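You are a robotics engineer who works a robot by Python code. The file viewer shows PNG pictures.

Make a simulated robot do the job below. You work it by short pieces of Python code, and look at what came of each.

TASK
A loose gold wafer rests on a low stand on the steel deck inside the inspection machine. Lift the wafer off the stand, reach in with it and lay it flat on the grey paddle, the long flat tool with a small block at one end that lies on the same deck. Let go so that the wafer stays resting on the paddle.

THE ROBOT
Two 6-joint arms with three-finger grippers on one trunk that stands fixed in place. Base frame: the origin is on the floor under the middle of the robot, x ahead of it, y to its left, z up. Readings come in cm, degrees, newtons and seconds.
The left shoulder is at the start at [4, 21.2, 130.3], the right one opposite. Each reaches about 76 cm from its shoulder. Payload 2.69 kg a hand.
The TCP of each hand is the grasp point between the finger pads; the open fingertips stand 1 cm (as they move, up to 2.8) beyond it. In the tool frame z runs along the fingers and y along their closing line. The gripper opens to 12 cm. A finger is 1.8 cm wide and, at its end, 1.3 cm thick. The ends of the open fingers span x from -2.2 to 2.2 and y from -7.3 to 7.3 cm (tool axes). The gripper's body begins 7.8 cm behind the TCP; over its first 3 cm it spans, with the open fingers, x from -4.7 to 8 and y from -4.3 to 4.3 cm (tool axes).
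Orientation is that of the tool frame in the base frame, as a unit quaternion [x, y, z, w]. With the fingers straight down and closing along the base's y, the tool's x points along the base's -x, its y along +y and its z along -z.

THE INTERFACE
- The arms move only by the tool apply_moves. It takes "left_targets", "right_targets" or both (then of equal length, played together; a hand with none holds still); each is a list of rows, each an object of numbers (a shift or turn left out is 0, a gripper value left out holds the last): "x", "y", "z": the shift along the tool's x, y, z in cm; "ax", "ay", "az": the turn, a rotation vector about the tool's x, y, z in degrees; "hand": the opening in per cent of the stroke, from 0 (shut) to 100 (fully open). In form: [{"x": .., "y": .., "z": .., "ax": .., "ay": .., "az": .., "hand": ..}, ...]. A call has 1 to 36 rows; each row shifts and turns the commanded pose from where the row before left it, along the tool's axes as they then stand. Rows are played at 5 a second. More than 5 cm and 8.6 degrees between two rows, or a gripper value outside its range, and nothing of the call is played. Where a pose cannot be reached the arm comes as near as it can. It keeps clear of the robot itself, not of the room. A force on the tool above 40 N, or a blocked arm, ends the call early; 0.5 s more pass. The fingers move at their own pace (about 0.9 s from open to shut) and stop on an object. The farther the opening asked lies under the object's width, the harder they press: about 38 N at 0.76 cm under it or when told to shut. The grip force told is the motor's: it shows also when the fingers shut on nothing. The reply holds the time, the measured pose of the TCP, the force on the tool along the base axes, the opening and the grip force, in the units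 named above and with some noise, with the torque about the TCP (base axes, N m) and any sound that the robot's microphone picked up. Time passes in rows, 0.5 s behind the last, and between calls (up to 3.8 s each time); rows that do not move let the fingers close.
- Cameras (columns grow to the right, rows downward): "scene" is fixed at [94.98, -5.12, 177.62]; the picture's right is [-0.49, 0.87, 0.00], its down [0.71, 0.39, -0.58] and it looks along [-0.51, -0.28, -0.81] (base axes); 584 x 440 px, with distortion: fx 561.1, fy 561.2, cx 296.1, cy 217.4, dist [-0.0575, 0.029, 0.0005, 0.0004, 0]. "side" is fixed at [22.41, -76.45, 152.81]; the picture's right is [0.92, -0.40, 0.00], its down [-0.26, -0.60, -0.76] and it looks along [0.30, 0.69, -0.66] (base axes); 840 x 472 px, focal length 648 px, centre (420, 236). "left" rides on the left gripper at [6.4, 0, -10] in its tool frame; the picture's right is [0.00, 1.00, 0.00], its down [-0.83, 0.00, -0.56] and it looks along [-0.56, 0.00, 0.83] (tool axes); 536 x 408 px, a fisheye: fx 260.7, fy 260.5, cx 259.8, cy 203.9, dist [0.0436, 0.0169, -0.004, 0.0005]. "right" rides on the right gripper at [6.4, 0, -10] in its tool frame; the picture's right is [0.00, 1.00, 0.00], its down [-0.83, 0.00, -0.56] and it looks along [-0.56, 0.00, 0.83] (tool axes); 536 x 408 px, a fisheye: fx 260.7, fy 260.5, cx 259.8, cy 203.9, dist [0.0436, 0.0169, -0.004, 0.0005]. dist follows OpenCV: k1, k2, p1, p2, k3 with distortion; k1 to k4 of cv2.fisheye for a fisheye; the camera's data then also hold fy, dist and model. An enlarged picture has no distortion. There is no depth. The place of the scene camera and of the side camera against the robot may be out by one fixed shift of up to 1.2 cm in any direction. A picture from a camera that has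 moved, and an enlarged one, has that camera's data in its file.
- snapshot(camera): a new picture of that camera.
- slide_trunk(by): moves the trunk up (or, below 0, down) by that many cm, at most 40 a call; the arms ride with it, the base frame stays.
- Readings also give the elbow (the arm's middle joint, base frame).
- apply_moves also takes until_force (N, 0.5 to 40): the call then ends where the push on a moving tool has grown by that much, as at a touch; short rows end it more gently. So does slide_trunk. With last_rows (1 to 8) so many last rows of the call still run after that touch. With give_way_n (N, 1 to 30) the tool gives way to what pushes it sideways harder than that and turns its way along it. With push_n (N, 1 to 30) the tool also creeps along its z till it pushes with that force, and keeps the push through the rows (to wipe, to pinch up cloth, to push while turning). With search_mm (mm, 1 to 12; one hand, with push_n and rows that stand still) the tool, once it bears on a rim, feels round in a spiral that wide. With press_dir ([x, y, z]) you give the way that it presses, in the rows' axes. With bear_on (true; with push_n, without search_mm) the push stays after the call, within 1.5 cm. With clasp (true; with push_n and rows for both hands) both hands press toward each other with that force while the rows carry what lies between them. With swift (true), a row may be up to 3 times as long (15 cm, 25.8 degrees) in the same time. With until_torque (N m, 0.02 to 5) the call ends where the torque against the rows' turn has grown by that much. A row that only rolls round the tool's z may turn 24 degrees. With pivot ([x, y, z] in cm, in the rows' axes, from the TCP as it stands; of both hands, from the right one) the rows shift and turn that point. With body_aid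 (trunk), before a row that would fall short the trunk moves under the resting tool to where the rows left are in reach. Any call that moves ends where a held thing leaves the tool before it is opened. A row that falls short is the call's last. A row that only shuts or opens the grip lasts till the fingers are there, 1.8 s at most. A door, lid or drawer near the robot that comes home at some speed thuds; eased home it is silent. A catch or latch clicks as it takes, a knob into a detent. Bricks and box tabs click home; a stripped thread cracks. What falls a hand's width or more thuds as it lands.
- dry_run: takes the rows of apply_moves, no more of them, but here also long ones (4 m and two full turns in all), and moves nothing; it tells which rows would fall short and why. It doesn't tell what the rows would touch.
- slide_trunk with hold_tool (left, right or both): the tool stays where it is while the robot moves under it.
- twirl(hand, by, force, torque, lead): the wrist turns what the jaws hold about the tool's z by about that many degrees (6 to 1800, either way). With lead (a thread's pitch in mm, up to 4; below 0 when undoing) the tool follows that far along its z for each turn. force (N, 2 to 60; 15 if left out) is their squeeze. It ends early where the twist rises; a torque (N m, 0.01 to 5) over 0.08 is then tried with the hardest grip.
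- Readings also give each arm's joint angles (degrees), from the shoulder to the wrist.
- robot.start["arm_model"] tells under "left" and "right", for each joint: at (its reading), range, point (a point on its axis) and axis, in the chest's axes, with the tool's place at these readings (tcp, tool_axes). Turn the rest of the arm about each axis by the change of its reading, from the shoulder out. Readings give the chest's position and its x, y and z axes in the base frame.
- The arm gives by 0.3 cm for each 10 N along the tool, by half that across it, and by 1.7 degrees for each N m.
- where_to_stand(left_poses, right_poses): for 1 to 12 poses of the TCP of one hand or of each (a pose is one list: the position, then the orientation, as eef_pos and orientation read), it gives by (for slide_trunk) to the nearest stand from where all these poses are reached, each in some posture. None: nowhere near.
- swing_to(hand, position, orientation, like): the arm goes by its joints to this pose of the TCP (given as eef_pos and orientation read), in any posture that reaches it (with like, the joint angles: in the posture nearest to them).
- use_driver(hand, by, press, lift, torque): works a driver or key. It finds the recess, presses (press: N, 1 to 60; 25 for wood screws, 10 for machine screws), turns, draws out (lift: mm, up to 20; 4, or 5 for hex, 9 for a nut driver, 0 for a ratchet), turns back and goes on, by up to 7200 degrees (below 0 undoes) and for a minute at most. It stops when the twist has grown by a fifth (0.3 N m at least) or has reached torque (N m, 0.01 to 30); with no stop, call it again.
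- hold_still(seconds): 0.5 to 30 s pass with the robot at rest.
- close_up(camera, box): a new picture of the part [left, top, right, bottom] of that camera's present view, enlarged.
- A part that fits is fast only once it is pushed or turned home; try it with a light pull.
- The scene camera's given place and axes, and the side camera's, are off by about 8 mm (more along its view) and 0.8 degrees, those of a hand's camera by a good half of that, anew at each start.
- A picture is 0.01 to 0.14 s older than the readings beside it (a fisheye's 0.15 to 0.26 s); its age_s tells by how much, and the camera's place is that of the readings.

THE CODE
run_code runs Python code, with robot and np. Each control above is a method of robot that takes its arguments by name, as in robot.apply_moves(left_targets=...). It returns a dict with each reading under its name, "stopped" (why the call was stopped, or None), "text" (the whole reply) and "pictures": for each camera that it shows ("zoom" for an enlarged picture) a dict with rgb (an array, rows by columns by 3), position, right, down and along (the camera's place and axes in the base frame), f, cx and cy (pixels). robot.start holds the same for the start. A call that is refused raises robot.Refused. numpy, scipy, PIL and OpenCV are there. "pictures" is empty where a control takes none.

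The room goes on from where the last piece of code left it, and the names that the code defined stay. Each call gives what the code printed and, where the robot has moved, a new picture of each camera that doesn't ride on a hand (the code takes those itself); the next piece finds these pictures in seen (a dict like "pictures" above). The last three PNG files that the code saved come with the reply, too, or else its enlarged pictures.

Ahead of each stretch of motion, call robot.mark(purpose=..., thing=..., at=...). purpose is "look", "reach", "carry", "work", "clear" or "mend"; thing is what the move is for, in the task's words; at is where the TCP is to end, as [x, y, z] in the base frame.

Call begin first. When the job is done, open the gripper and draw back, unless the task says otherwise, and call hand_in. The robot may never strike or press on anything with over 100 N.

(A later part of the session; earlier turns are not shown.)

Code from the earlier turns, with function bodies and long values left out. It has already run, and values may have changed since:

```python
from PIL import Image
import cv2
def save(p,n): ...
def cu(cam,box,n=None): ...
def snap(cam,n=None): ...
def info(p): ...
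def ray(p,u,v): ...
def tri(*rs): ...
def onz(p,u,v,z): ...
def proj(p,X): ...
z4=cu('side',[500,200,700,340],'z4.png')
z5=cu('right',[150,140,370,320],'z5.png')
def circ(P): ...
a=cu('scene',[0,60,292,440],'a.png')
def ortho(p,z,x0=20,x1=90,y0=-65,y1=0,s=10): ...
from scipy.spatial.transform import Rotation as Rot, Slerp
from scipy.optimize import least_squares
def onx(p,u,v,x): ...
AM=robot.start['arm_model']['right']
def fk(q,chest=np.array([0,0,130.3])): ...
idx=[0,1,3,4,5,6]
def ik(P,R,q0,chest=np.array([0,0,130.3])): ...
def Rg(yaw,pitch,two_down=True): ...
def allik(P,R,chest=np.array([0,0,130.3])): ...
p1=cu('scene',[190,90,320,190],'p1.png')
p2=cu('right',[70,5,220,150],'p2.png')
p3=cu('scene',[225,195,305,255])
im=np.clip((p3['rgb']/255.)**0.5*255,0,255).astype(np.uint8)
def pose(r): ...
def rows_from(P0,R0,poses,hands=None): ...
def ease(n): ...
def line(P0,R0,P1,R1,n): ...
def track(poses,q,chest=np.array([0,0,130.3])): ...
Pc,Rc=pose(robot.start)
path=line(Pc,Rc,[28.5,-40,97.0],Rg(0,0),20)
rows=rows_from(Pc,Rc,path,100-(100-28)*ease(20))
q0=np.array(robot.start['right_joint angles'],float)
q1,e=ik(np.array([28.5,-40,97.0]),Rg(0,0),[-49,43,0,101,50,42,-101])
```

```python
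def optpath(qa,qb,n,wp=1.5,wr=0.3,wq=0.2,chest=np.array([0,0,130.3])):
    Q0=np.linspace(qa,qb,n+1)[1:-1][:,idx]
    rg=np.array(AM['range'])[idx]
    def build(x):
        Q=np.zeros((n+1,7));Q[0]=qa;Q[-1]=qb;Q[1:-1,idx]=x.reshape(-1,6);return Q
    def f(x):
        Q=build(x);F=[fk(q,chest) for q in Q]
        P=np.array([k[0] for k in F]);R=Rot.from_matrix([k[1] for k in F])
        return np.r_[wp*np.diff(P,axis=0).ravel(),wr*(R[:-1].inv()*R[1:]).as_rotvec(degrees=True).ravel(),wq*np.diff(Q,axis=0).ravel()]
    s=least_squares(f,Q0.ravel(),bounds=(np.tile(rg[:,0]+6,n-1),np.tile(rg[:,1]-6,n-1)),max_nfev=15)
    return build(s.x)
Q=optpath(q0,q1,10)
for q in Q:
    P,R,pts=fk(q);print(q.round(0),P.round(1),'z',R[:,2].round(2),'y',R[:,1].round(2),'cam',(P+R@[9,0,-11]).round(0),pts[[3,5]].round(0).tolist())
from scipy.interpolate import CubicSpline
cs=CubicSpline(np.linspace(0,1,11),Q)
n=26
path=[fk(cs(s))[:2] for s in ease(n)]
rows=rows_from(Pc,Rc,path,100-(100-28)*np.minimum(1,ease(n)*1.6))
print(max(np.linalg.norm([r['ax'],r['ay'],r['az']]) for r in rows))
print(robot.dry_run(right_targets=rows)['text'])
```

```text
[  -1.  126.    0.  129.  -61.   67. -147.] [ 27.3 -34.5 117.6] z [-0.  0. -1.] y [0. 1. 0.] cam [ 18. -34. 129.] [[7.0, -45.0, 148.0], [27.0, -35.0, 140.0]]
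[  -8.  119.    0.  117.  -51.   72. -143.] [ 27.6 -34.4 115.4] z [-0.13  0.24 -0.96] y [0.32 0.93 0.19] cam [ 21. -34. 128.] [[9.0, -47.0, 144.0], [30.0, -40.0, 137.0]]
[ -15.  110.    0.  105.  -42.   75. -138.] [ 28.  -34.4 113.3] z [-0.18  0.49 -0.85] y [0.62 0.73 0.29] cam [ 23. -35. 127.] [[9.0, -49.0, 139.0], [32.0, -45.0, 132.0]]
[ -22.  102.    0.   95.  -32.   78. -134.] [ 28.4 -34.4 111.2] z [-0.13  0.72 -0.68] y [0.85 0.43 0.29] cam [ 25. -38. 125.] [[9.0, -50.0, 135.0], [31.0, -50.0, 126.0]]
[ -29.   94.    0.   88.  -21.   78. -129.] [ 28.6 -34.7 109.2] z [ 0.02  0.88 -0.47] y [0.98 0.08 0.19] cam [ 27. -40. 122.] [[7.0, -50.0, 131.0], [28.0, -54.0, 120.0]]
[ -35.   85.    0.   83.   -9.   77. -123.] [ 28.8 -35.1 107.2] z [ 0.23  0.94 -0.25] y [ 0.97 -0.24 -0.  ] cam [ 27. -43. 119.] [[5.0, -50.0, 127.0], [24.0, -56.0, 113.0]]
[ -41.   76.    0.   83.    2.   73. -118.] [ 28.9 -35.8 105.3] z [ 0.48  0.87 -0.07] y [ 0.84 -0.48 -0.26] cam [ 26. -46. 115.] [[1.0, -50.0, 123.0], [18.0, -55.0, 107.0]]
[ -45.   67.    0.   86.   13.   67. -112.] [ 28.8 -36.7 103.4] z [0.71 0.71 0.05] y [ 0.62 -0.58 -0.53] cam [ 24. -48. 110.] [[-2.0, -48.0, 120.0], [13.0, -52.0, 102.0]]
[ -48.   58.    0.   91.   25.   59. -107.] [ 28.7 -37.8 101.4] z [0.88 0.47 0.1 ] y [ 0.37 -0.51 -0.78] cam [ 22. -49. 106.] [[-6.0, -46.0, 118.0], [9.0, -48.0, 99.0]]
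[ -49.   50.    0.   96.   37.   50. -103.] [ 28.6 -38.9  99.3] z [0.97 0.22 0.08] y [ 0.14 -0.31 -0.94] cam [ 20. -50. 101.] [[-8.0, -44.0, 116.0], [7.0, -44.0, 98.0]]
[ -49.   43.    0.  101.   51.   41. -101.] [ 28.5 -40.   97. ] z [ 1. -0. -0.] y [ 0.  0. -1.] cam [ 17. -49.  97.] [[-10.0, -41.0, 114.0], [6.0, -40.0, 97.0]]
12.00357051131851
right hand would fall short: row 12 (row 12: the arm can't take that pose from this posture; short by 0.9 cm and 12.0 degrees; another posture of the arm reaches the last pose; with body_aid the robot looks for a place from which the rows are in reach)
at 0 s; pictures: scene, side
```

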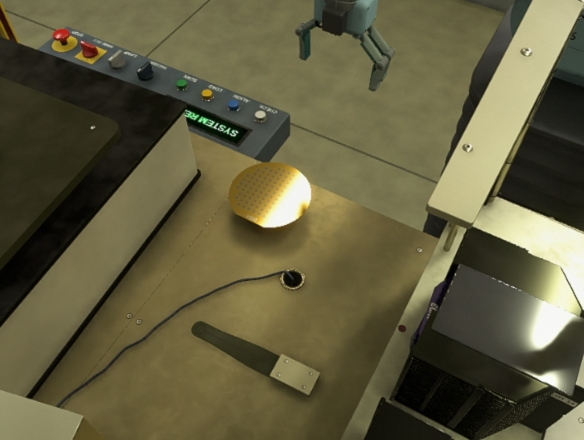

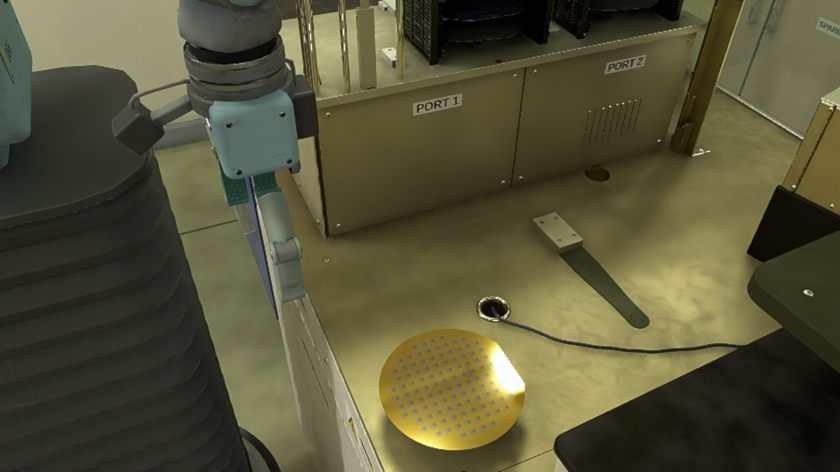

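```python
cands={}
for nm,td,g in [('two/-130',True,[-50,43,0,101,-130,-42,79]),('one/-130',False,[-50,43,0,101,-130,-42,-101]),('two/50',True,[-49,43,0,101,50,42,-101])]:
    qb,e=ik(np.array([28.5,-40,97.0]),Rg(0,0,td),g)
    for kind,Qx in (('lin',np.linspace(q0,qb,11)),('opt',optpath(q0,qb,10,wp=1.0,wr=.4,wq=.15))):
        F=[fk(q) for q in Qx];P=np.array([k[0] for k in F]);R=Rot.from_matrix([k[1] for k in F])
        print(nm,kind,'len',np.linalg.norm(np.diff(P,axis=0),axis=1).sum().round(1),'rot',np.degrees((R[:-1].inv()*R[1:]).magnitude()).sum().round(0))
        cands[nm,kind]=Qx
        if kind=='opt' or nm=='one/-130':
            for q,(P,R,pts) in zip(Qx,F): print('   ',q.round(0),P.round(1),'z',R[:,2].round(2),pts[[3,5]].round(0).tolist())
```

```text
two/-130 lin len 39.2 rot 265.0
two/-130 opt len 35.6 rot 256.0
    [  -1.  126.    0.  129.  -61.   67. -147.] [ 27.3 -34.5 117.6] z [-0.  0. -1.] [[7.0, -45.0, 148.0], [27.0, -35.0, 140.0]]
    [  -7.  119.    0.  126.  -60.   61. -127.] [ 28.8 -32.3 114.1] z [ 0.01  0.19 -0.98] [[8.0, -47.0, 144.0], [29.0, -37.0, 136.0]]
    [ -12.  110.    0.  125.  -62.   53. -107.] [ 30.6 -30.1 110.8] z [ 0.08  0.36 -0.93] [[9.0, -49.0, 140.0], [29.0, -38.0, 131.0]]
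    [-18. 102.   0. 124. -67.  43. -87.] [ 32.5 -28.1 107.8] z [ 0.2   0.49 -0.85] [[8.0, -50.0, 135.0], [28.0, -39.0, 126.0]]
    [-25.  94.   0. 125. -75.  30. -65.] [ 34.2 -26.6 105. ] z [ 0.36  0.57 -0.74] [[7.0, -50.0, 131.0], [26.0, -39.0, 121.0]]
    [-34.  87.   0. 125. -86.  14. -42.] [ 35.1 -26.2 102.7] z [ 0.54  0.58 -0.61] [[5.0, -50.0, 128.0], [23.0, -39.0, 116.0]]
    [ -43.   80.    0.  124. -100.   -3.  -17.] [ 34.9 -27.3 101.3] z [ 0.7   0.54 -0.46] [[3.0, -50.0, 125.0], [19.0, -39.0, 111.0]]
    [ -49.   72.    0.  120. -112.  -17.    8.] [ 33.8 -29.8 100.6] z [ 0.83  0.46 -0.31] [[-1.0, -49.0, 122.0], [15.0, -40.0, 107.0]]
    [ -52.   62.    0.  115. -121.  -27.   33.] [ 32.2 -33.1  99.9] z [ 0.92  0.34 -0.18] [[-5.0, -47.0, 120.0], [12.0, -40.0, 104.0]]
    [ -51.   52.    0.  108. -127.  -35.   56.] [ 30.4 -36.5  98.7] z [ 0.98  0.18 -0.07] [[-8.0, -44.0, 117.0], [9.0, -40.0, 100.0]]
    [ -49.   43.    0.  101. -129.  -41.   79.] [ 28.5 -40.   97. ] z [ 1. -0. -0.] [[-10.0, -41.0, 114.0], [6.0, -40.0, 97.0]]
one/-130 lin len 39.2 rot 121.0
    [  -1.  126.    0.  129.  -61.   67. -147.] [ 27.3 -34.5 117.6] z [-0.  0. -1.] [[7.0, -45.0, 148.0], [27.0, -35.0, 140.0]]
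    [  -6.  118.    0.  126.  -68.   56. -142.] [ 32.  -33.3 114.6] z [ 0.16  0.15 -0.98] [[8.0, -47.0, 144.0], [28.0, -37.0, 136.0]]
    [ -11.  110.    0.  123.  -74.   46. -138.] [ 36.  -32.5 112. ] z [ 0.32  0.28 -0.91] [[9.0, -49.0, 139.0], [29.0, -39.0, 132.0]]
    [ -15.  101.    0.  120.  -81.   35. -133.] [ 39.2 -32.2 109.8] z [ 0.47  0.37 -0.8 ] [[8.0, -50.0, 135.0], [29.0, -40.0, 127.0]]
    [ -20.   93.    0.  118.  -88.   24. -129.] [ 41.4 -32.7 107.7] z [ 0.61  0.42 -0.68] [[7.0, -50.0, 131.0], [28.0, -42.0, 123.0]]
    [ -25.   85.    0.  115.  -95.   13. -124.] [ 42.4 -33.8 105.6] z [ 0.73  0.41 -0.55] [[5.0, -50.0, 127.0], [26.0, -43.0, 118.0]]
    [ -30.   76.    0.  112. -102.    2. -120.] [ 42.2 -35.3 103.6] z [ 0.83  0.37 -0.42] [[3.0, -50.0, 123.0], [24.0, -43.0, 113.0]]
    [ -35.   68.    0.  109. -108.   -9. -115.] [ 40.5 -37.  101.6] z [ 0.91  0.29 -0.29] [[0.0, -48.0, 120.0], [20.0, -43.0, 108.0]]
    [ -39.   60.    0.  107. -115.  -20. -111.] [ 37.6 -38.6  99.7] z [ 0.96  0.2  -0.19] [[-3.0, -47.0, 117.0], [16.0, -43.0, 104.0]]
    [ -44.   52.    0.  104. -122.  -31. -106.] [ 33.5 -39.7  98.1] z [ 0.99  0.1  -0.09] [[-7.0, -44.0, 115.0], [12.0, -42.0, 100.0]]
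    [ -49.   43.    0.  101. -129.  -41. -101.] [ 28.5 -40.   97. ] z [1. 0. 0.] [[-10.0, -41.0, 114.0], [6.0, -40.0, 97.0]]
one/-130 opt len 33.2 rot 121.0
    [  -1.  126.    0.  129.  -61.   67. -147.] [ 27.3 -34.5 117.6] z [-0.  0. -1.] [[7.0, -45.0, 148.0], [27.0, -35.0, 140.0]]
    [  -7.  119.    0.  127.  -67.   60. -141.] [ 30.1 -33.9 114. ] z [ 0.08  0.11 -0.99] [[8.0, -47.0, 144.0], [28.0, -36.0, 136.0]]
    [ -13.  112.    0.  124.  -74.   52. -135.] [ 32.7 -33.4 110.4] z [ 0.17  0.21 -0.96] [[9.0, -48.0, 140.0], [29.0, -38.0, 132.0]]
    [ -19.  105.    0.  122.  -81.   43. -131.] [ 35.  -33.1 106.9] z [ 0.28  0.29 -0.91] [[9.0, -50.0, 136.0], [29.0, -40.0, 127.0]]
    [ -26.   98.    0.  120.  -88.   31. -127.] [ 36.7 -33.  103.5] z [ 0.41  0.36 -0.84] [[8.0, -50.0, 133.0], [28.0, -41.0, 122.0]]
    [ -33.   90.    0.  117.  -96.   18. -123.] [ 37.6 -33.3 100.6] z [ 0.56  0.4  -0.73] [[6.0, -51.0, 129.0], [25.0, -42.0, 117.0]]
    [ -40.   82.    0.  114. -103.    3. -120.] [ 37.2 -34.2  98.6] z [ 0.7   0.4  -0.59] [[4.0, -50.0, 126.0], [22.0, -43.0, 112.0]]
    [ -46.   73.    0.  112. -110.  -11. -116.] [ 35.7 -35.4  97.5] z [ 0.83  0.36 -0.43] [[-0.0, -49.0, 122.0], [17.0, -43.0, 107.0]]
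    [ -49.   63.    0.  109. -117.  -22. -112.] [ 33.5 -36.9  97.2] z [ 0.92  0.26 -0.28] [[-4.0, -47.0, 119.0], [13.0, -43.0, 103.0]]
    [ -50.   53.    0.  106. -124.  -32. -107.] [ 31.1 -38.5  97.1] z [ 0.98  0.14 -0.14] [[-8.0, -45.0, 117.0], [9.0, -42.0, 100.0]]
    [ -49.   43.    0.  101. -129.  -41. -101.] [ 28.5 -40.   97. ] z [1. 0. 0.] [[-10.0, -41.0, 114.0], [6.0, -40.0, 97.0]]
two/50 lin len 47.6 rot 242.0
two/50 opt len 22.2 rot 241.0
    [  -1.  126.    0.  129.  -61.   67. -147.] [ 27.3 -34.5 117.6] z [-0.  0. -1.] [[7.0, -45.0, 148.0], [27.0, -35.0, 140.0]]
    [  -8.  118.    0.  117.  -50.   73. -144.] [ 27.3 -34.1 115.7] z [-0.14  0.26 -0.96] [[9.0, -47.0, 144.0], [30.0, -40.0, 137.0]]
    [ -14.  109.    0.  105.  -40.   78. -140.] [ 27.4 -33.8 113.8] z [-0.2   0.53 -0.83] [[9.0, -49.0, 139.0], [32.0, -45.0, 132.0]]
    [ -21.  100.    0.   96.  -30.   81. -135.] [ 27.5 -33.7 112. ] z [-0.16  0.76 -0.63] [[8.0, -50.0, 134.0], [31.0, -50.0, 126.0]]
    [ -27.   91.    0.   88.  -20.   82. -129.] [ 27.7 -33.8 110.2] z [-0.02  0.92 -0.4 ] [[7.0, -51.0, 130.0], [28.0, -54.0, 119.0]]
    [ -33.   82.    0.   84.  -10.   81. -123.] [ 27.8 -34.1 108.4] z [ 0.19  0.97 -0.17] [[4.0, -50.0, 126.0], [24.0, -55.0, 112.0]]
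    [ -38.   73.    0.   83.    1.   77. -116.] [ 28.  -34.8 106.6] z [0.44 0.9  0.02] [[1.0, -49.0, 122.0], [18.0, -55.0, 106.0]]
    [ -43.   65.    0.   85.   12.   71. -110.] [ 28.1 -35.9 104.7] z [0.67 0.73 0.14] [[-3.0, -48.0, 119.0], [13.0, -52.0, 102.0]]
    [ -47.   57.    0.   90.   23.   63. -105.] [ 28.2 -37.1 102.5] z [0.85 0.49 0.17] [[-6.0, -46.0, 117.0], [9.0, -48.0, 99.0]]
    [ -49.   49.    0.   96.   35.   52. -101.] [ 28.4 -38.6 100. ] z [0.96 0.23 0.12] [[-9.0, -43.0, 116.0], [7.0, -44.0, 97.0]]
    [ -49.   43.    0.  101.   51.   41. -101.] [ 28.5 -40.   97. ] z [ 1. -0. -0.] [[-10.0, -41.0, 114.0], [6.0, -40.0, 97.0]]
at 0 s; pictures: none, as the robot has not moved
```

```python
RG=Rg(0,0,False)
PG=np.array([28.5,-40,97.0])
for qw in ([-52,66,0,122,-120,-24,-110],[-55,62,0,120,-124,-30,-107]):
    qw=np.array(qw,float)
    for s in np.linspace(0,1,9):
        q=q0+(qw-q0)*s;P,R,pts=fk(q)
        print(P.round(1),'z',R[:,2].round(2),'f-',(P+R@[0,-7.3,1]).round(0),'f+',(P+R@[0,7.3,1]).round(0),'cam',(P+R@[9,0,-11]).round(0))
    print('then')
    track(line(P,R,PG,RG,6),qw)
```

```text
[ 27.3 -34.5 117.6] z [-0.  0. -1.] f- [ 27. -42. 117.] f+ [ 27. -27. 117.] cam [ 18. -34. 129.]
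[ 30.9 -32.7 113.7] z [ 0.13  0.15 -0.98] f- [ 31. -40. 112.] f+ [ 31. -25. 114.] cam [ 21. -34. 123.]
[ 33.8 -30.9 110.3] z [ 0.25  0.29 -0.93] f- [ 33. -37. 107.] f+ [ 35. -24. 112.] cam [ 22. -32. 119.]
[ 35.8 -29.2 107.6] z [ 0.37  0.41 -0.84] f- [ 35. -35. 103.] f+ [ 37. -22. 110.] cam [ 23. -31. 114.]
[ 37.  -28.  105.5] z [ 0.49  0.49 -0.72] f- [ 36. -33. 100.] f+ [ 39. -22. 109.] cam [ 24. -29. 111.]
[ 37.2 -27.3 104. ] z [ 0.6   0.54 -0.58] f- [ 36. -31.  98.] f+ [ 39. -22. 109.] cam [ 24. -28. 108.]
[ 36.5 -27.2 103. ] z [ 0.71  0.55 -0.44] f- [ 36. -30.  96.] f+ [ 39. -23. 109.] cam [ 23. -27. 106.]
[ 34.9 -27.7 102.6] z [ 0.8   0.52 -0.3 ] f- [ 34. -29.  95.] f+ [ 37. -25. 109.] cam [ 21. -26. 105.]
[ 32.3 -28.5 102.7] z [ 0.87  0.46 -0.16] f- [ 32. -29.  95.] f+ [ 34. -27. 110.] cam [ 18. -26. 104.]
then
[ 31.8 -29.9 102. ] [ -53.   63.    0.  120. -122.  -26. -109.] 0.0 [[-5.0, -47.0, 120.0], [12.0, -39.0, 105.0]]
[ 31.1 -31.9 101. ] [ -53.   59.    0.  117. -124.  -30. -108.] 0.0 [[-7.0, -46.0, 119.0], [10.0, -39.0, 103.0]]
[ 30.4 -34.3  99.8] [ -52.   54.    0.  112. -127.  -33. -106.] 0.0 [[-8.0, -45.0, 118.0], [9.0, -40.0, 102.0]]
[ 29.6 -36.6  98.7] [ -51.   49.    0.  108. -128.  -36. -104.] 0.0 [[-9.0, -43.0, 116.0], [8.0, -40.0, 100.0]]
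[ 29.  -38.6  97.7] [ -50.   45.    0.  104. -129.  -39. -102.] 0.0 [[-10.0, -42.0, 115.0], [7.0, -40.0, 98.0]]
[ 28.5 -40.   97. ] [ -49.   43.    0.  101. -129.  -41. -101.] 0.0 [[-10.0, -41.0, 114.0], [6.0, -40.0, 97.0]]
[ 27.3 -34.5 117.6] z [-0.  0. -1.] f- [ 27. -42. 117.] f+ [ 27. -27. 117.] cam [ 18. -34. 129.]
[ 31.3 -32.7 113.5] z [ 0.14  0.15 -0.98] f- [ 31. -40. 111.] f+ [ 32. -25. 114.] cam [ 21. -34. 123.]
[ 34.3 -30.8 110. ] z [ 0.27  0.3  -0.91] f- [ 34. -37. 107.] f+ [ 35. -24. 112.] cam [ 23. -32. 118.]
[ 36.4 -29.3 107.2] z [ 0.4   0.42 -0.81] f- [ 36. -35. 103.] f+ [ 38. -23. 110.] cam [ 24. -31. 114.]
[ 37.5 -28.2 105. ] z [ 0.53  0.5  -0.69] f- [ 37. -33.  99.] f+ [ 39. -23. 109.] cam [ 24. -29. 110.]
[ 37.5 -27.9 103.5] z [ 0.65  0.53 -0.54] f- [ 37. -31.  97.] f+ [ 40. -23. 109.] cam [ 24. -28. 107.]
[ 36.4 -28.2 102.5] z [ 0.76  0.53 -0.39] f- [ 36. -31.  96.] f+ [ 39. -25. 109.] cam [ 22. -27. 105.]
[ 34.1 -28.9 102.1] z [ 0.84  0.48 -0.25] f- [ 34. -30.  95.] f+ [ 36. -27. 109.] cam [ 20. -26. 104.]
[ 30.7 -29.8 102.3] z [ 0.91  0.4  -0.11] f- [ 31. -30.  95.] f+ [ 32. -29. 109.] cam [ 17. -26. 103.]
then
[ 30.4 -31.  101.6] [ -55.   59.    0.  118. -125.  -31. -106.] 0.0 [[-7.0, -46.0, 119.0], [10.0, -39.0, 104.0]]
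[ 30.  -32.8 100.7] [ -54.   56.    0.  115. -127.  -33. -105.] 0.0 [[-8.0, -45.0, 118.0], [9.0, -39.0, 102.0]]
[ 29.6 -34.9  99.6] [ -53.   52.    0.  111. -128.  -36. -104.] 0.0 [[-9.0, -44.0, 117.0], [8.0, -39.0, 101.0]]
[ 29.1 -37.   98.6] [ -52.   48.    0.  107. -129.  -38. -103.] 0.0 [[-10.0, -43.0, 116.0], [7.0, -40.0, 99.0]]
[ 28.8 -38.8  97.6] [ -50.   45.    0.  104. -129.  -40. -102.] 0.0 [[-10.0, -42.0, 115.0], [7.0, -40.0, 98.0]]
[ 28.5 -40.   97. ] [ -49.   43.    0.  101. -129.  -41. -101.] 0.0 [[-10.0, -41.0, 114.0], [6.0, -40.0, 97.0]]
at 0 s; pictures: none, as the robot has not moved
```

```python
from scipy.optimize import minimize
W=np.array([41.8,-40.1,96.8])
def clear(X):
    r=np.linalg.norm(X[:2]-W[:2]);dw=np.hypot(max(r-7.6,0),X[2]-W[2])
    dd=np.hypot(max(32.6-X[0],0),max(X[2]-92.1,0))
    return min(dw,dd)
def ev(x,show=False):
    qw=np.zeros(7);qw[idx]=x
    F=[fk(q0+(qw-q0)*s) for s in np.linspace(0,1,11)]
    c=min(clear(P+R@np.array(o)) for P,R,_ in F for o in ([0,-7.3,1],[0,-8.2,-4],[0,7.3,1]))
    P=np.array([f[0] for f in F]+[PG]);R=Rot.from_matrix([f[1] for f in F]+[RG])
    L=np.linalg.norm(np.diff(P,axis=0),axis=1).sum();A=np.degrees((R[:-1].inv()*R[1:]).magnitude()).sum()
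    if show:
        print(qw.round(1),L,A,c)
        for P,R,_ in F: print(P.round(1),R[:,2].round(2),(P+R@[0,-7.3,1]).round(0))
    return L+.3*A+10*max(0,5.5-c)**2
s=minimize(ev,[-45,70,124,-118,-18,-112],bounds=[(-58,0),(40,73),(90,138),(-150,-80),(-50,-15),(-150,-60)])
ev(s.x,True)
qw=np.zeros(7);qw[idx]=s.x
Pw,Rw,_=fk(qw)
track(line(Pw,Rw,PG,RG,8),qw)
```

```text
[ -45.7   64.3    0.   124.9 -107.4  -19.2 -112.6] 37.5647158886476 130.65158603324886 5.425172713046515
[ 27.3 -34.5 117.6] [-0.  0. -1.] [ 27. -42. 117.]
[ 29.9 -32.7 114.6] [ 0.09  0.13 -0.99] [ 30. -40. 113.]
[ 32.2 -30.9 112. ] [ 0.18  0.26 -0.95] [ 32. -38. 109.]
[ 34.  -29.1 109.9] [ 0.28  0.37 -0.89] [ 33. -35. 106.]
[ 35.4 -27.6 108.3] [ 0.37  0.47 -0.8 ] [ 35. -33. 103.]
[ 36.5 -26.4 107. ] [ 0.47  0.54 -0.7 ] [ 36. -31. 101.]
[ 37.2 -25.7 106.1] [ 0.56  0.58 -0.59] [ 36. -29. 100.]
[ 37.4 -25.6 105.4] [ 0.66  0.59 -0.47] [ 36. -28.  99.]
[ 37.1 -26.  105.1] [ 0.75  0.56 -0.35] [ 36. -27.  98.]
[ 36.3 -26.8 104.9] [ 0.83  0.51 -0.24] [ 36. -27.  98.]
[ 34.9 -28.  104.9] [ 0.9   0.42 -0.13] [ 35. -28.  98.]
[ 34.4 -29.  104.2] [ -47.   63.    0.  124. -109.  -22. -112.] 0.0 [[-4.0, -47.0, 119.0], [14.0, -38.0, 107.0]]
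[ 33.6 -30.5 103.3] [ -49.   61.    0.  121. -112.  -25. -111.] 0.0 [[-5.0, -47.0, 119.0], [13.0, -38.0, 106.0]]
[ 32.7 -32.2 102.2] [ -50.   58.    0.  119. -116.  -28. -110.] 0.0 [[-6.0, -46.0, 118.0], [12.0, -38.0, 104.0]]
[ 31.7 -34.  100.9] [ -51.   54.    0.  115. -119.  -31. -108.] 0.0 [[-8.0, -45.0, 117.0], [10.0, -39.0, 102.0]]
[ 30.7 -35.9  99.7] [ -51.   51.    0.  111. -123.  -34. -106.] 0.0 [[-9.0, -44.0, 116.0], [9.0, -39.0, 101.0]]
[ 29.8 -37.6  98.6] [ -50.   47.    0.  107. -126.  -37. -104.] 0.0 [[-10.0, -43.0, 116.0], [8.0, -40.0, 99.0]]
[ 29.  -39.   97.7] [ -50.   45.    0.  104. -128.  -40. -102.] 0.0 [[-10.0, -42.0, 115.0], [7.0, -40.0, 98.0]]
[ 28.5 -40.   97. ] [ -49.   43.    0.  101. -129.  -41. -101.] 0.0 [[-10.0, -41.0, 114.0], [6.0, -40.0, 97.0]]
at 0 s; pictures: none, as the robot has not moved
```

```python
robot.mark(purpose='reach',thing='gold wafer',at=[34.0,-40.0,96.9])
r=robot.swing_to(hand='right',position=Pw.tolist(),orientation=Rot.from_matrix(Rw).as_quat().tolist(),like=qw.tolist())
print(r['text'])
h1=snap('right','h1.png')
```

```text
clock: 2.0
left_eef_pos: [33.7, 32.06, 112.84]
left_orientation: [0.0, 1.0, -0.001, 0.0]
left_ft_force: [0.2, -0.6, -0.2]
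left_moment: [0.0, 0.03, -0.01]
left_grip_width: 11.99
left_grip_force: 0.0
left_joint angles: [-24.9, 146.7, 0.0, 119.5, 132.5, -42.2, 23.5]
left_elbow: [16.59, 37.29, 151.12]
right_eef_pos: [34.85, -28.11, 104.91]
right_orientation: [0.422, 0.621, 0.569, 0.335]
right_ft_force: [0.0, -1.2, -0.1]
right_moment: [0.0, -0.01, -0.03]
right_grip_width: 12.0
right_grip_force: 0.0
right_joint angles: [-46.1, 64.8, 0.0, 125.0, -106.9, -19.8, -113.0]
right_elbow: [-3.05, -47.7, 119.44]
trunk travel left (down, up): [-42.9, 6.8]
chest position: [-0.02, -0.03, 130.31]
chest axes: [[1.0, -0.0001, -0.0003], [0.0001, 1.0, 0.0001], [0.0003, -0.0001, 1.0]]
at 2 s; pictures: scene, side, h1.png
```

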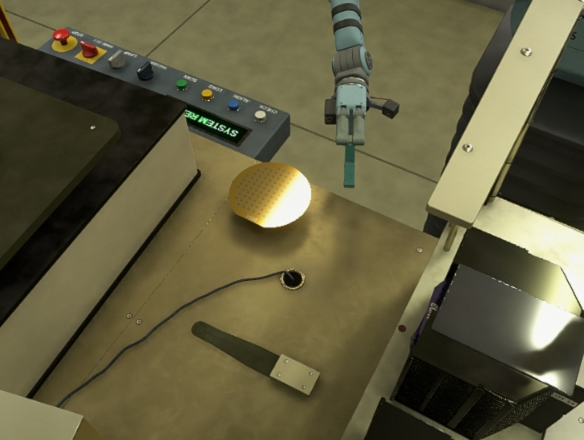

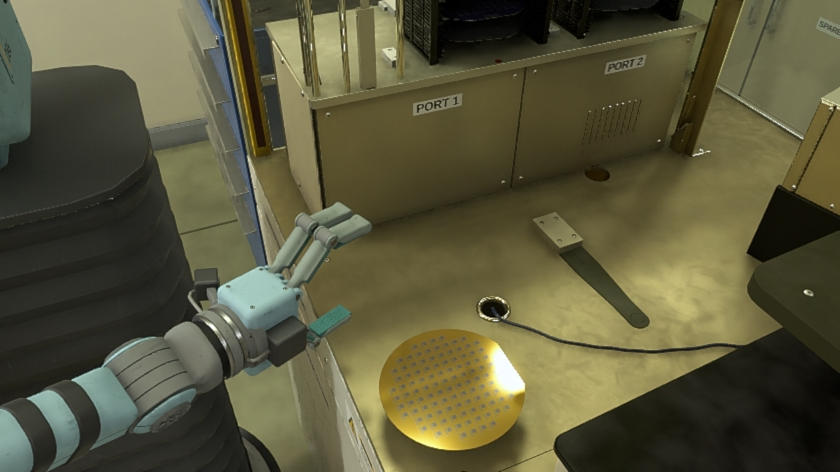

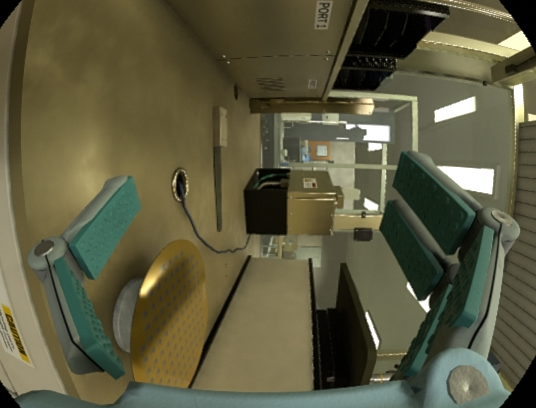

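```python
rw=r
k1=cu('right',[90,220,240,400],'k1.png')
k2=cu('side',[270,190,400,355],'k2.png')
k3=cu('scene',[310,95,400,195],'k3.png')
k4=cu('right',[150,90,270,270])
P,R=pose(r)
for nm,o in [('low tip',[0,-6,1]),('low tip +x',[.9,-6,1]),('low tip -x',[-.9,-6,1]),('up',[-2.2,6,1])]:
    print(nm,proj(k2,P+R@o).round(1),proj(k3,P+R@o).round(1),proj(h1,P+R@o).round(1))
```

```text
low tip [[458.  339.2]] [[263.2 405.4]] [[145.4 189.1]]
low tip +x [[442.1 327.1]] [[285.3 405.7]] [[141.7 173.7]]
low tip -x [[474.  351.5]] [[241.1 405. ]] [[149.1 203.6]]
up [[524.4 126.9]] [[206.1 232.5]] [[366.8 224.2]]
at 2 s; pictures: k1.png, k2.png, k3.png
```

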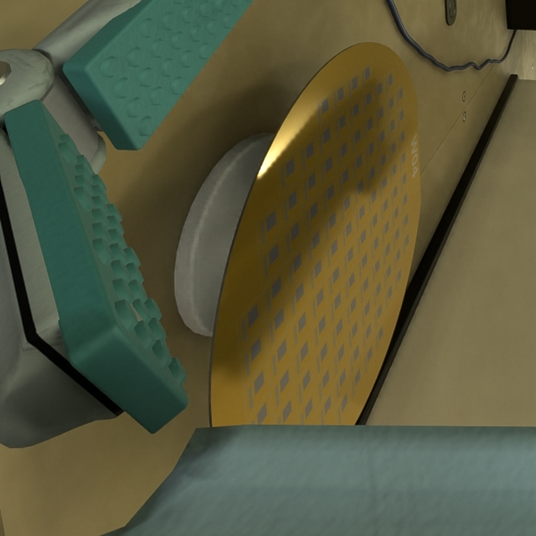

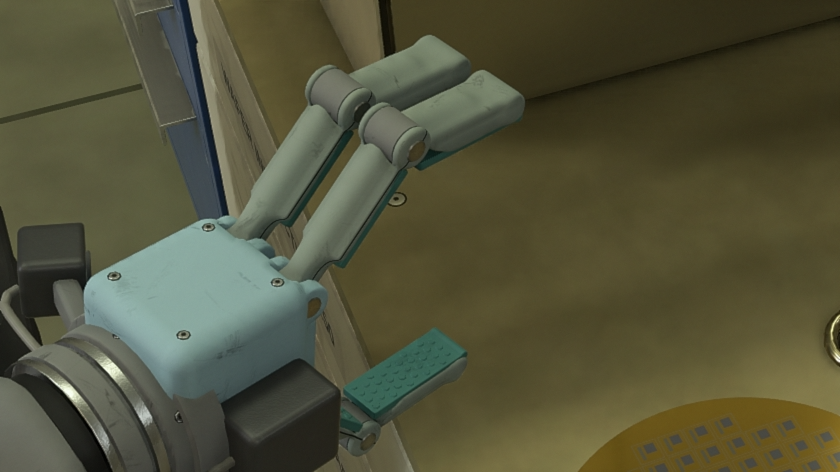

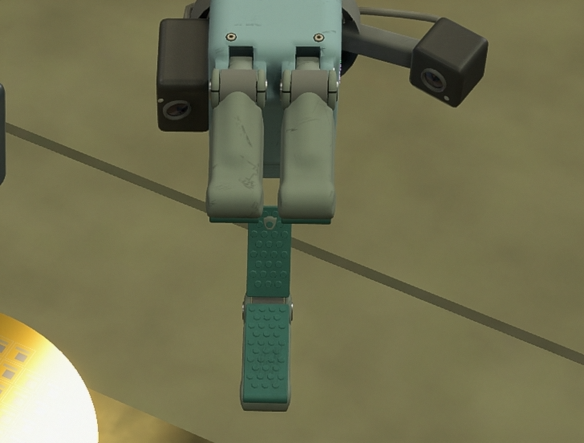

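```python
for a_,b_ in [((436,329),(288,401)),((466,352),(244,400)),((344,392),(289,303)),((373,416),(245,303))]:
    X,e=tri(ray(k2,*a_),ray(k3,*b_));print(X,e,(R.T@(X-P)).round(2))
print('wafer',circ([onz(k1,u,v,96.8) for u,v in [(212,400),(216,310),(240,220),(290,115),(368,42),(414,100),(410,280),(366,400)]]))
print('base',circ([onz(k1,u,v,92.1) for u,v in [(200,335),(176,300),(178,245),(205,180),(250,135)]]))
def bez(P0,C,P1,R0,R1,n):
    sl=Slerp([0,1],Rot.from_matrix([R0,R1]))
    return [((1-s)**2*np.array(P0)+2*s*(1-s)*np.array(C)+s*s*np.array(P1),sl(min(s,1)).as_matrix()) for s in ease(n)]
PG=np.array([29.5,-40.1,96.9])
path=bez(P,[28.5,-36,100.5],PG,R,RG,9)
rows=rows_from(P,R,path,[80,60,42,28,28,28,28,28,28])
for p_,r_ in path: print(p_.round(1),round(clear(p_+r_@[-.9,-1.7,2.8]),1))
print(robot.dry_run(right_targets=rows)['text'])
```

```text
[ 34.25 -26.86  98.92] [0.01, 0.01] [ 1.   -6.02  0.76]
[ 34.98 -28.46  98.84] [0.03, 0.03] [-0.76 -5.99  0.74]
[ 29.9  -28.98  99.43] [0.05, 0.05] [ 0.94 -6.13 -4.11]
[ 30.64 -30.58  99.35] [0.04, 0.04] [-0.83 -6.09 -4.11]
wafer (array([ 41.27, -40.41]), np.float64(7.72), array([-0.12,  0.1 ,  0.09, -0.02,  0.08, -0.26,  0.36, -0.26]))
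base (array([ 41.45, -40.3 ]), np.float64(3.7), array([ 0.  , -0.01,  0.02, -0.01,  0.  ]))
[ 34.  -29.2 104.3] 7.2
[ 32.9 -30.7 103.4] 5.9
[ 31.7 -32.5 102.4] 4.7
[ 30.7 -34.2 101.3] 3.5
[ 30.  -35.9 100.2] 2.6
[ 29.6 -37.3  99.1] 2.1
[ 29.4 -38.6  98.2] 2.1
[ 29.4 -39.5  97.4] 2.3
[ 29.5 -40.1  96.9] 2.5
every row is in reach
at 2 s; pictures: scene, side
```

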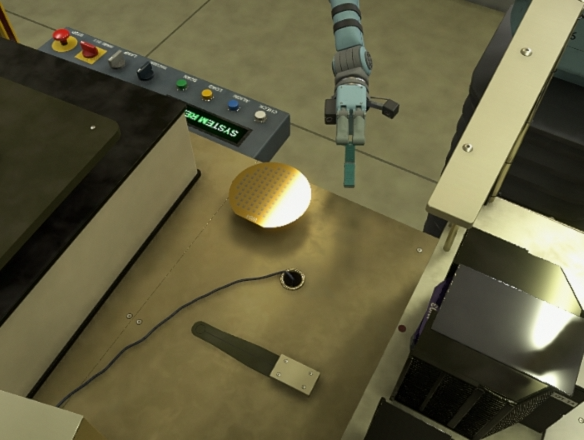

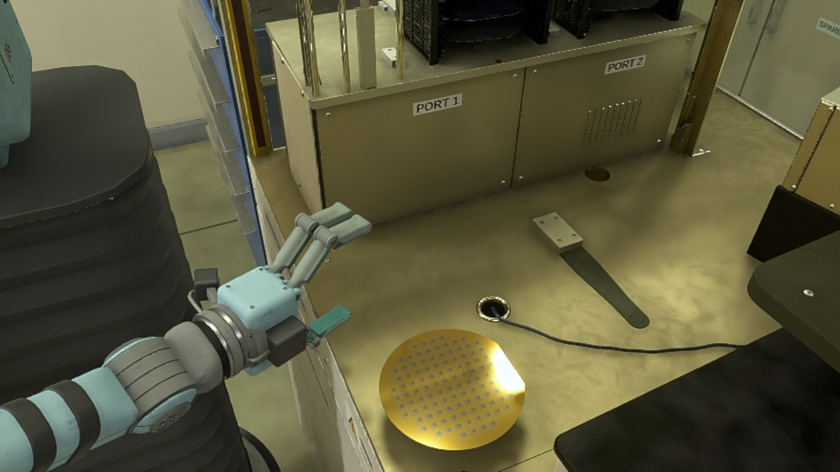

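```python
def brief(r):
    P,R=pose(r)
    print('t',r['clock'],'stopped',r['stopped'],'P',P,'z',R[:,2].round(3),'x',R[:,0].round(3),'F',r['right_ft_force'],'M',r['right_moment'],'w',r['right_grip_width'],'gf',r['right_grip_force'],'q',r['right_joint angles'],'chest',r['chest position'])
    for l in r['text'].splitlines():
        if not l.startswith(('left_','right_','chest','clock','trunk')): print('  >',l)
r=robot.apply_moves(right_targets=rows);brief(r)
h2=snap('right','h2.png')
m1=cu('right',[190,90,330,270],'m1.png')
m2=cu('side',[250,330,470,472],'m2.png')
```

```text
t 4.2 stopped None P [ 29.55 -40.11  96.9 ] z [1.    0.004 0.002] x [-0.004  1.    -0.002] F [-0.4, 0.4, -0.2] M [-0.01, 0.01, 0.04] w 3.35 gf 0.0 q [-46.9, 43.1, 0.0, 100.3, -129.4, -40.0, -100.8] chest [-0.03, -0.03, 130.3]
  > right joints allow a turn about the tool's z of: [270.0, -70.0]
at 4 s; pictures: scene, side, h2.png, m1.png, m2.png
```

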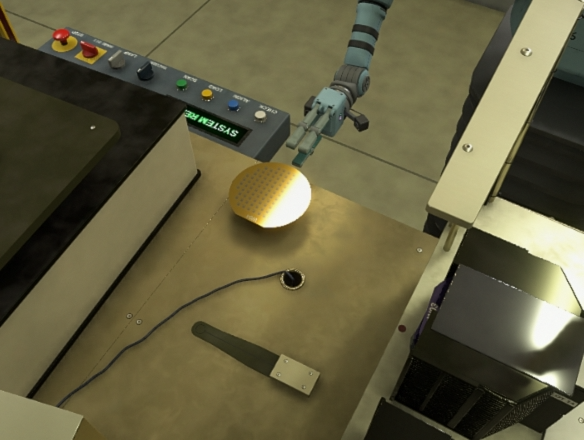

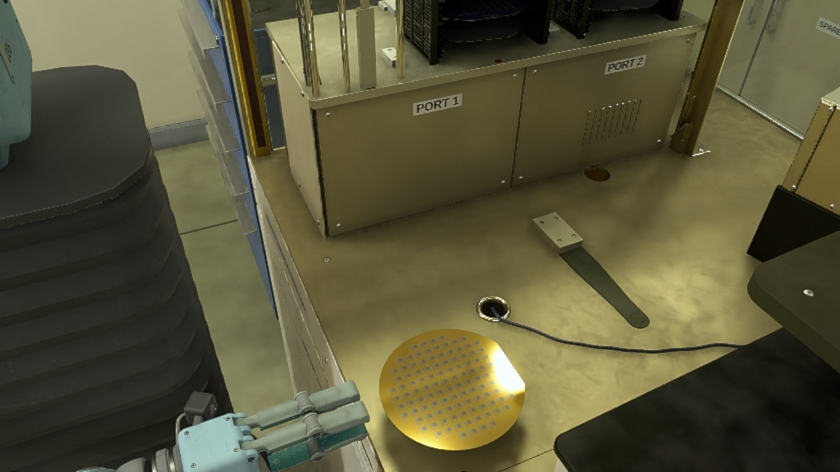

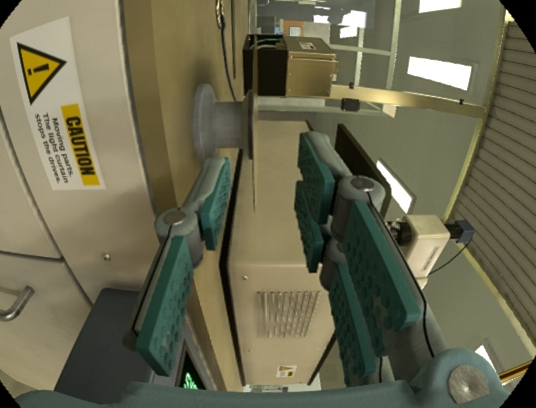

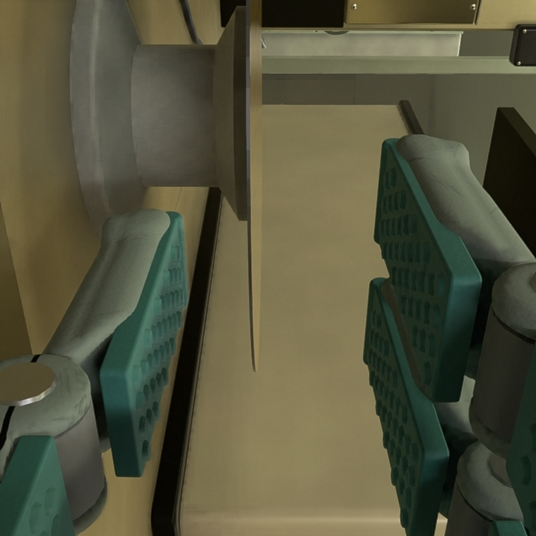

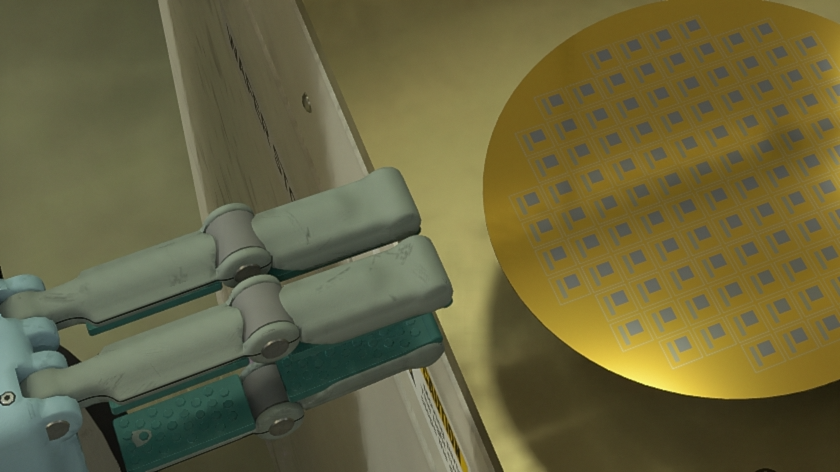

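```python
rpg=r
P,R=pose(r)
info(m1)
print('cam in tool',(R.T@(m1['position']-P)).round(2),(R.T@m1['right']).round(4))
n1=cu('right',[190,120,340,280],'n1.png');info(n1)
n2=cu('scene',[265,115,345,185],'n2.png')
n3=cu('side',[280,370,420,470],'n3.png')
def intool(p,u,v,x,P,R):
    o,d=ray(p,u,v);o=R.T@(o-P);d=R.T@d;return (o+d*(x-o[0])/d[0]).round(2)
for u,v,x in [(182,213,.9),(187,298,-.9),(130,383,.9),(142,476,-.9),(383,140,2.2),(375,238,.4),(371,280,-.4),(363,358,-2.2),(482,277,2.2),(462,400,.4),(449,450,-.4)]:
    print(intool(m1,u,v,x,P,R))
```

```text
(536, 536, 3) {'position': array([ 19.57, -33.65,  96.93]), 'right': array([-0.0034,  0.0074,  1.    ]), 'down': array([-0.5508, -0.8347,  0.0043]), 'along': array([ 0.8347, -0.5507,  0.0069]), 'f': 726.5, 'cx': 267.3, 'cy': 343.8, 'age_s': 0.161}
cam in tool [ 6.5   0.06 -9.95] [ 0.0054  1.     -0.0014]
(536, 536, 3) {'position': array([ 19.57, -33.65,  96.93]), 'right': array([-0.0034,  0.0074,  1.    ]), 'down': array([-0.5508, -0.8347,  0.0043]), 'along': array([ 0.8347, -0.5507,  0.0069]), 'f': 824.6, 'cx': 249.6, 'cy': 281.5, 'age_s': 0.161}
[ 0.9  -1.51  2.94]
[-0.9  -1.51  2.83]
[ 0.9  -1.66 -2.46]
[-0.9  -1.69 -2.29]
[2.2  2.25 3.33]
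[0.4  2.21 2.94]
[-0.4   2.17  2.71]
[-2.2   2.14  2.59]
[ 2.2   2.77 -1.98]
[ 0.4   2.76 -2.15]
[-0.4   2.67 -2.27]
at 4 s; pictures: n1.png, n2.png, n3.png
```

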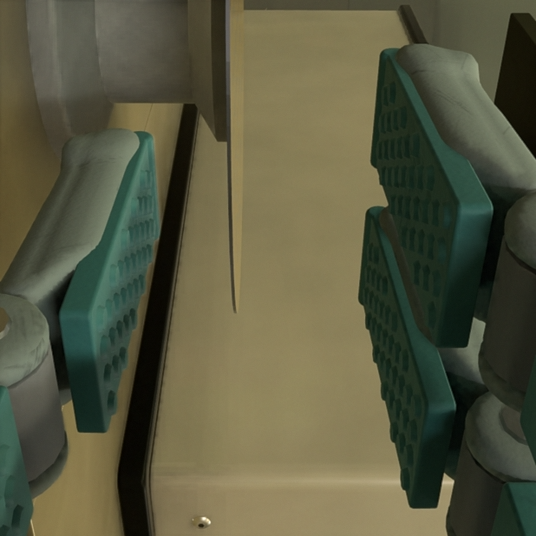

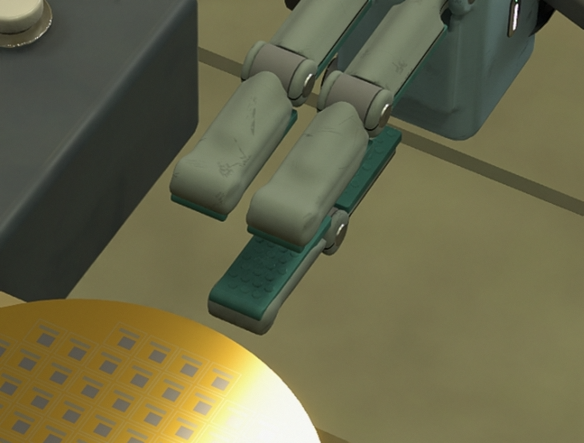

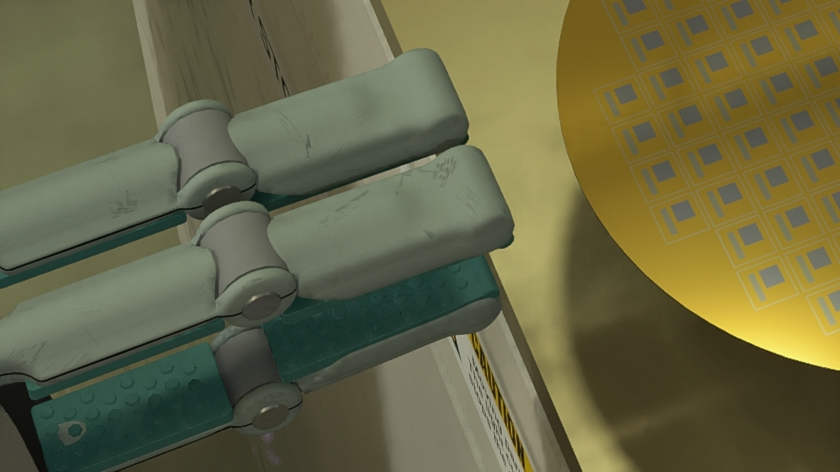

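```python
for a_,b_ in [((209,297),(500,289)),((171,199),(514,241))]:
    X,e=tri(ray(n2,*a_),ray(n3,*b_));print(X,e,(R.T@(X-P)).round(2))
def overlay(p,sets,n,sc=1):
    im=cv2.resize(p['rgb'].copy(),None,fx=sc,fy=sc,interpolation=cv2.INTER_CUBIC)
    for X,col in sets:
        for u,v in proj(p,X):
            if abs(u)<5000 and abs(v)<5000: cv2.circle(im,(int(round((u+.5)*sc)),int(round((v+.5)*sc))),1,col,-1)
    Image.fromarray(im).save(n)
def ring(c,r_,R_=np.eye(3),n=90):
    t=np.linspace(0,2*np.pi,n);return np.array(c)+(np.c_[np.cos(t),np.sin(t),0*t]*r_)@R_.T
n4=cu('right',[180,60,340,220])
overlay(n4,[(ring([41.8,-40.15,96.8],7.55),(255,0,0)),(ring([41.8,-40.15,92.1],3.6),(0,255,0))],'n4.png',2)
w1=cu('scene',[222,155,322,235],'w1.png');w2=cu('side',[420,325,560,415],'w2.png')
```

```text
[ 32.04 -41.03  95.32] [0.01, 0.01] [-0.93 -1.59  2.48]
[ 32.03 -42.35  99.01] [0.05, 0.05] [-2.25  2.1   2.48]
at 4 s; pictures: n4.png, w1.png, w2.png
```

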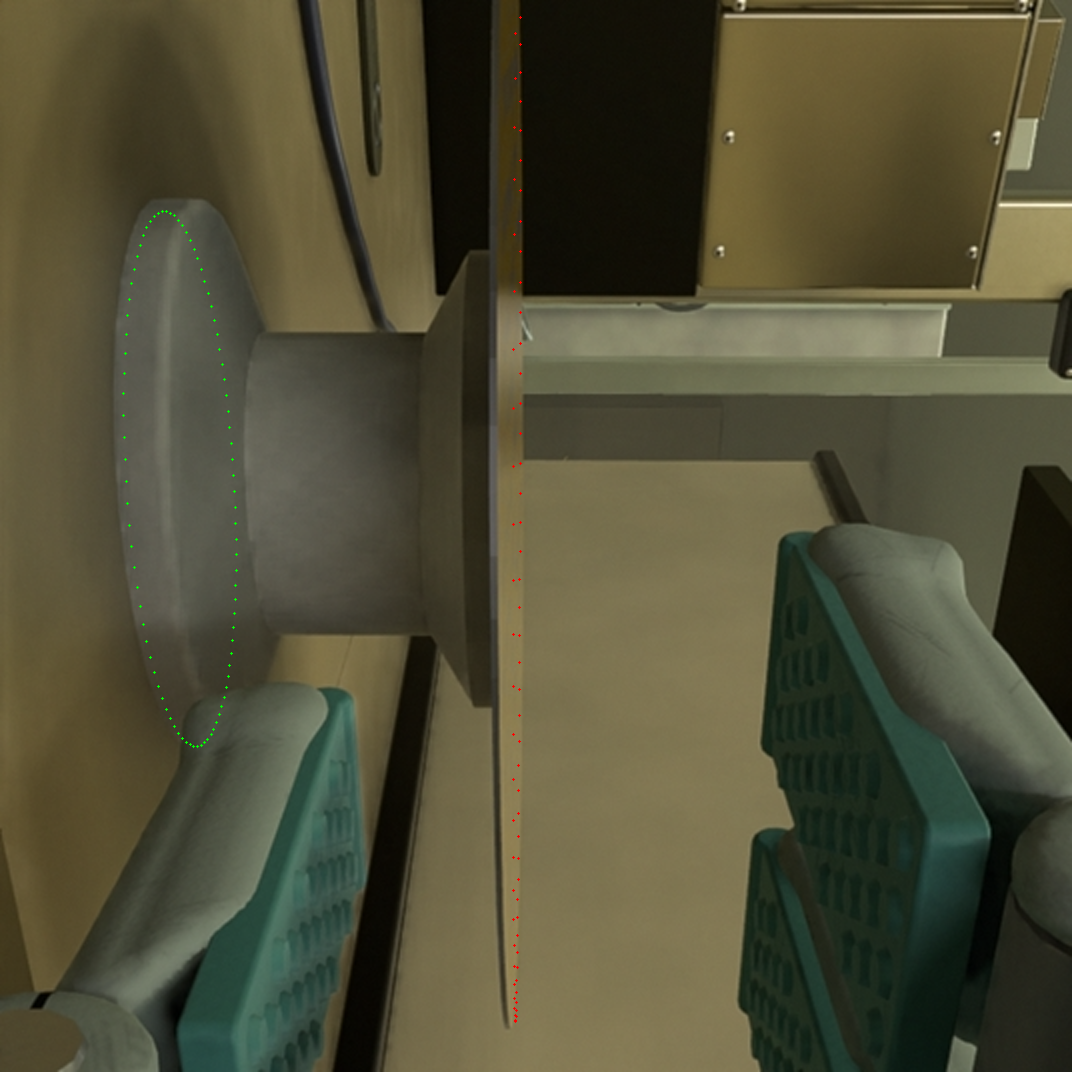

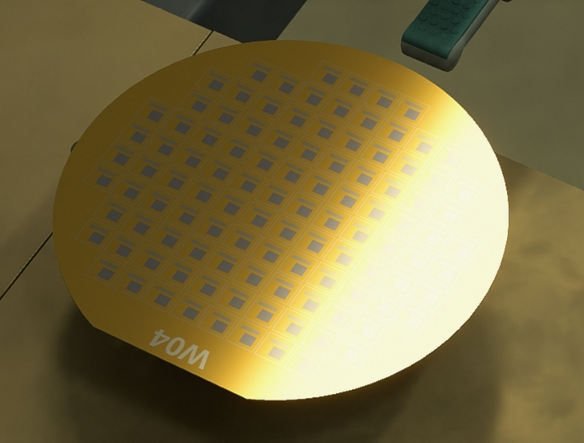

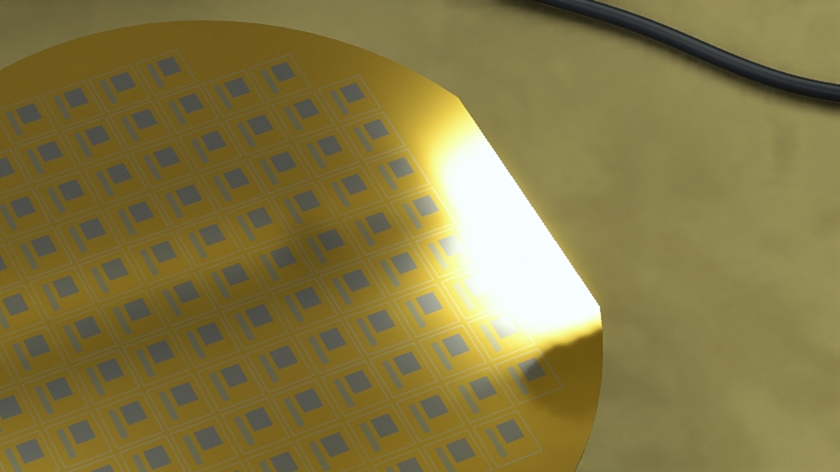

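```python
PGR=np.array([34.0,-40.12,96.55])
robot.mark(purpose='reach',thing='gold wafer',at=PGR.tolist())
path=bez(P,[31.5,-40.12,96.55],PGR,R,RG,6)+[(PGR,RG)]*5
rows=rows_from(P,R,path,[28,28,27,25,23,21,16,10,4,0,0])
r=robot.apply_moves(right_targets=rows);brief(r)
n1=cu('right',[170,90,350,290],'n1.png')
n2=cu('scene',[215,125,345,235],'n2.png')
n3=cu('side',[310,320,550,470],'n3.png')
```

```text
t 7.3 stopped None P [ 33.97 -40.09  96.64] z [ 1.    -0.005 -0.001] x [ 0.005  1.    -0.001] F [-0.1, -0.5, -0.3] M [0.01, 0.03, -0.02] w 0.09 gf 33.4 q [-37.6, 40.7, 0.0, 98.2, -130.2, -31.6, -100.9] chest [-0.03, -0.03, 130.31]
  > right joints allow a turn about the tool's z of: [270.0, -70.0]
at 7 s; pictures: scene, side, n1.png, n2.png, n3.png
```

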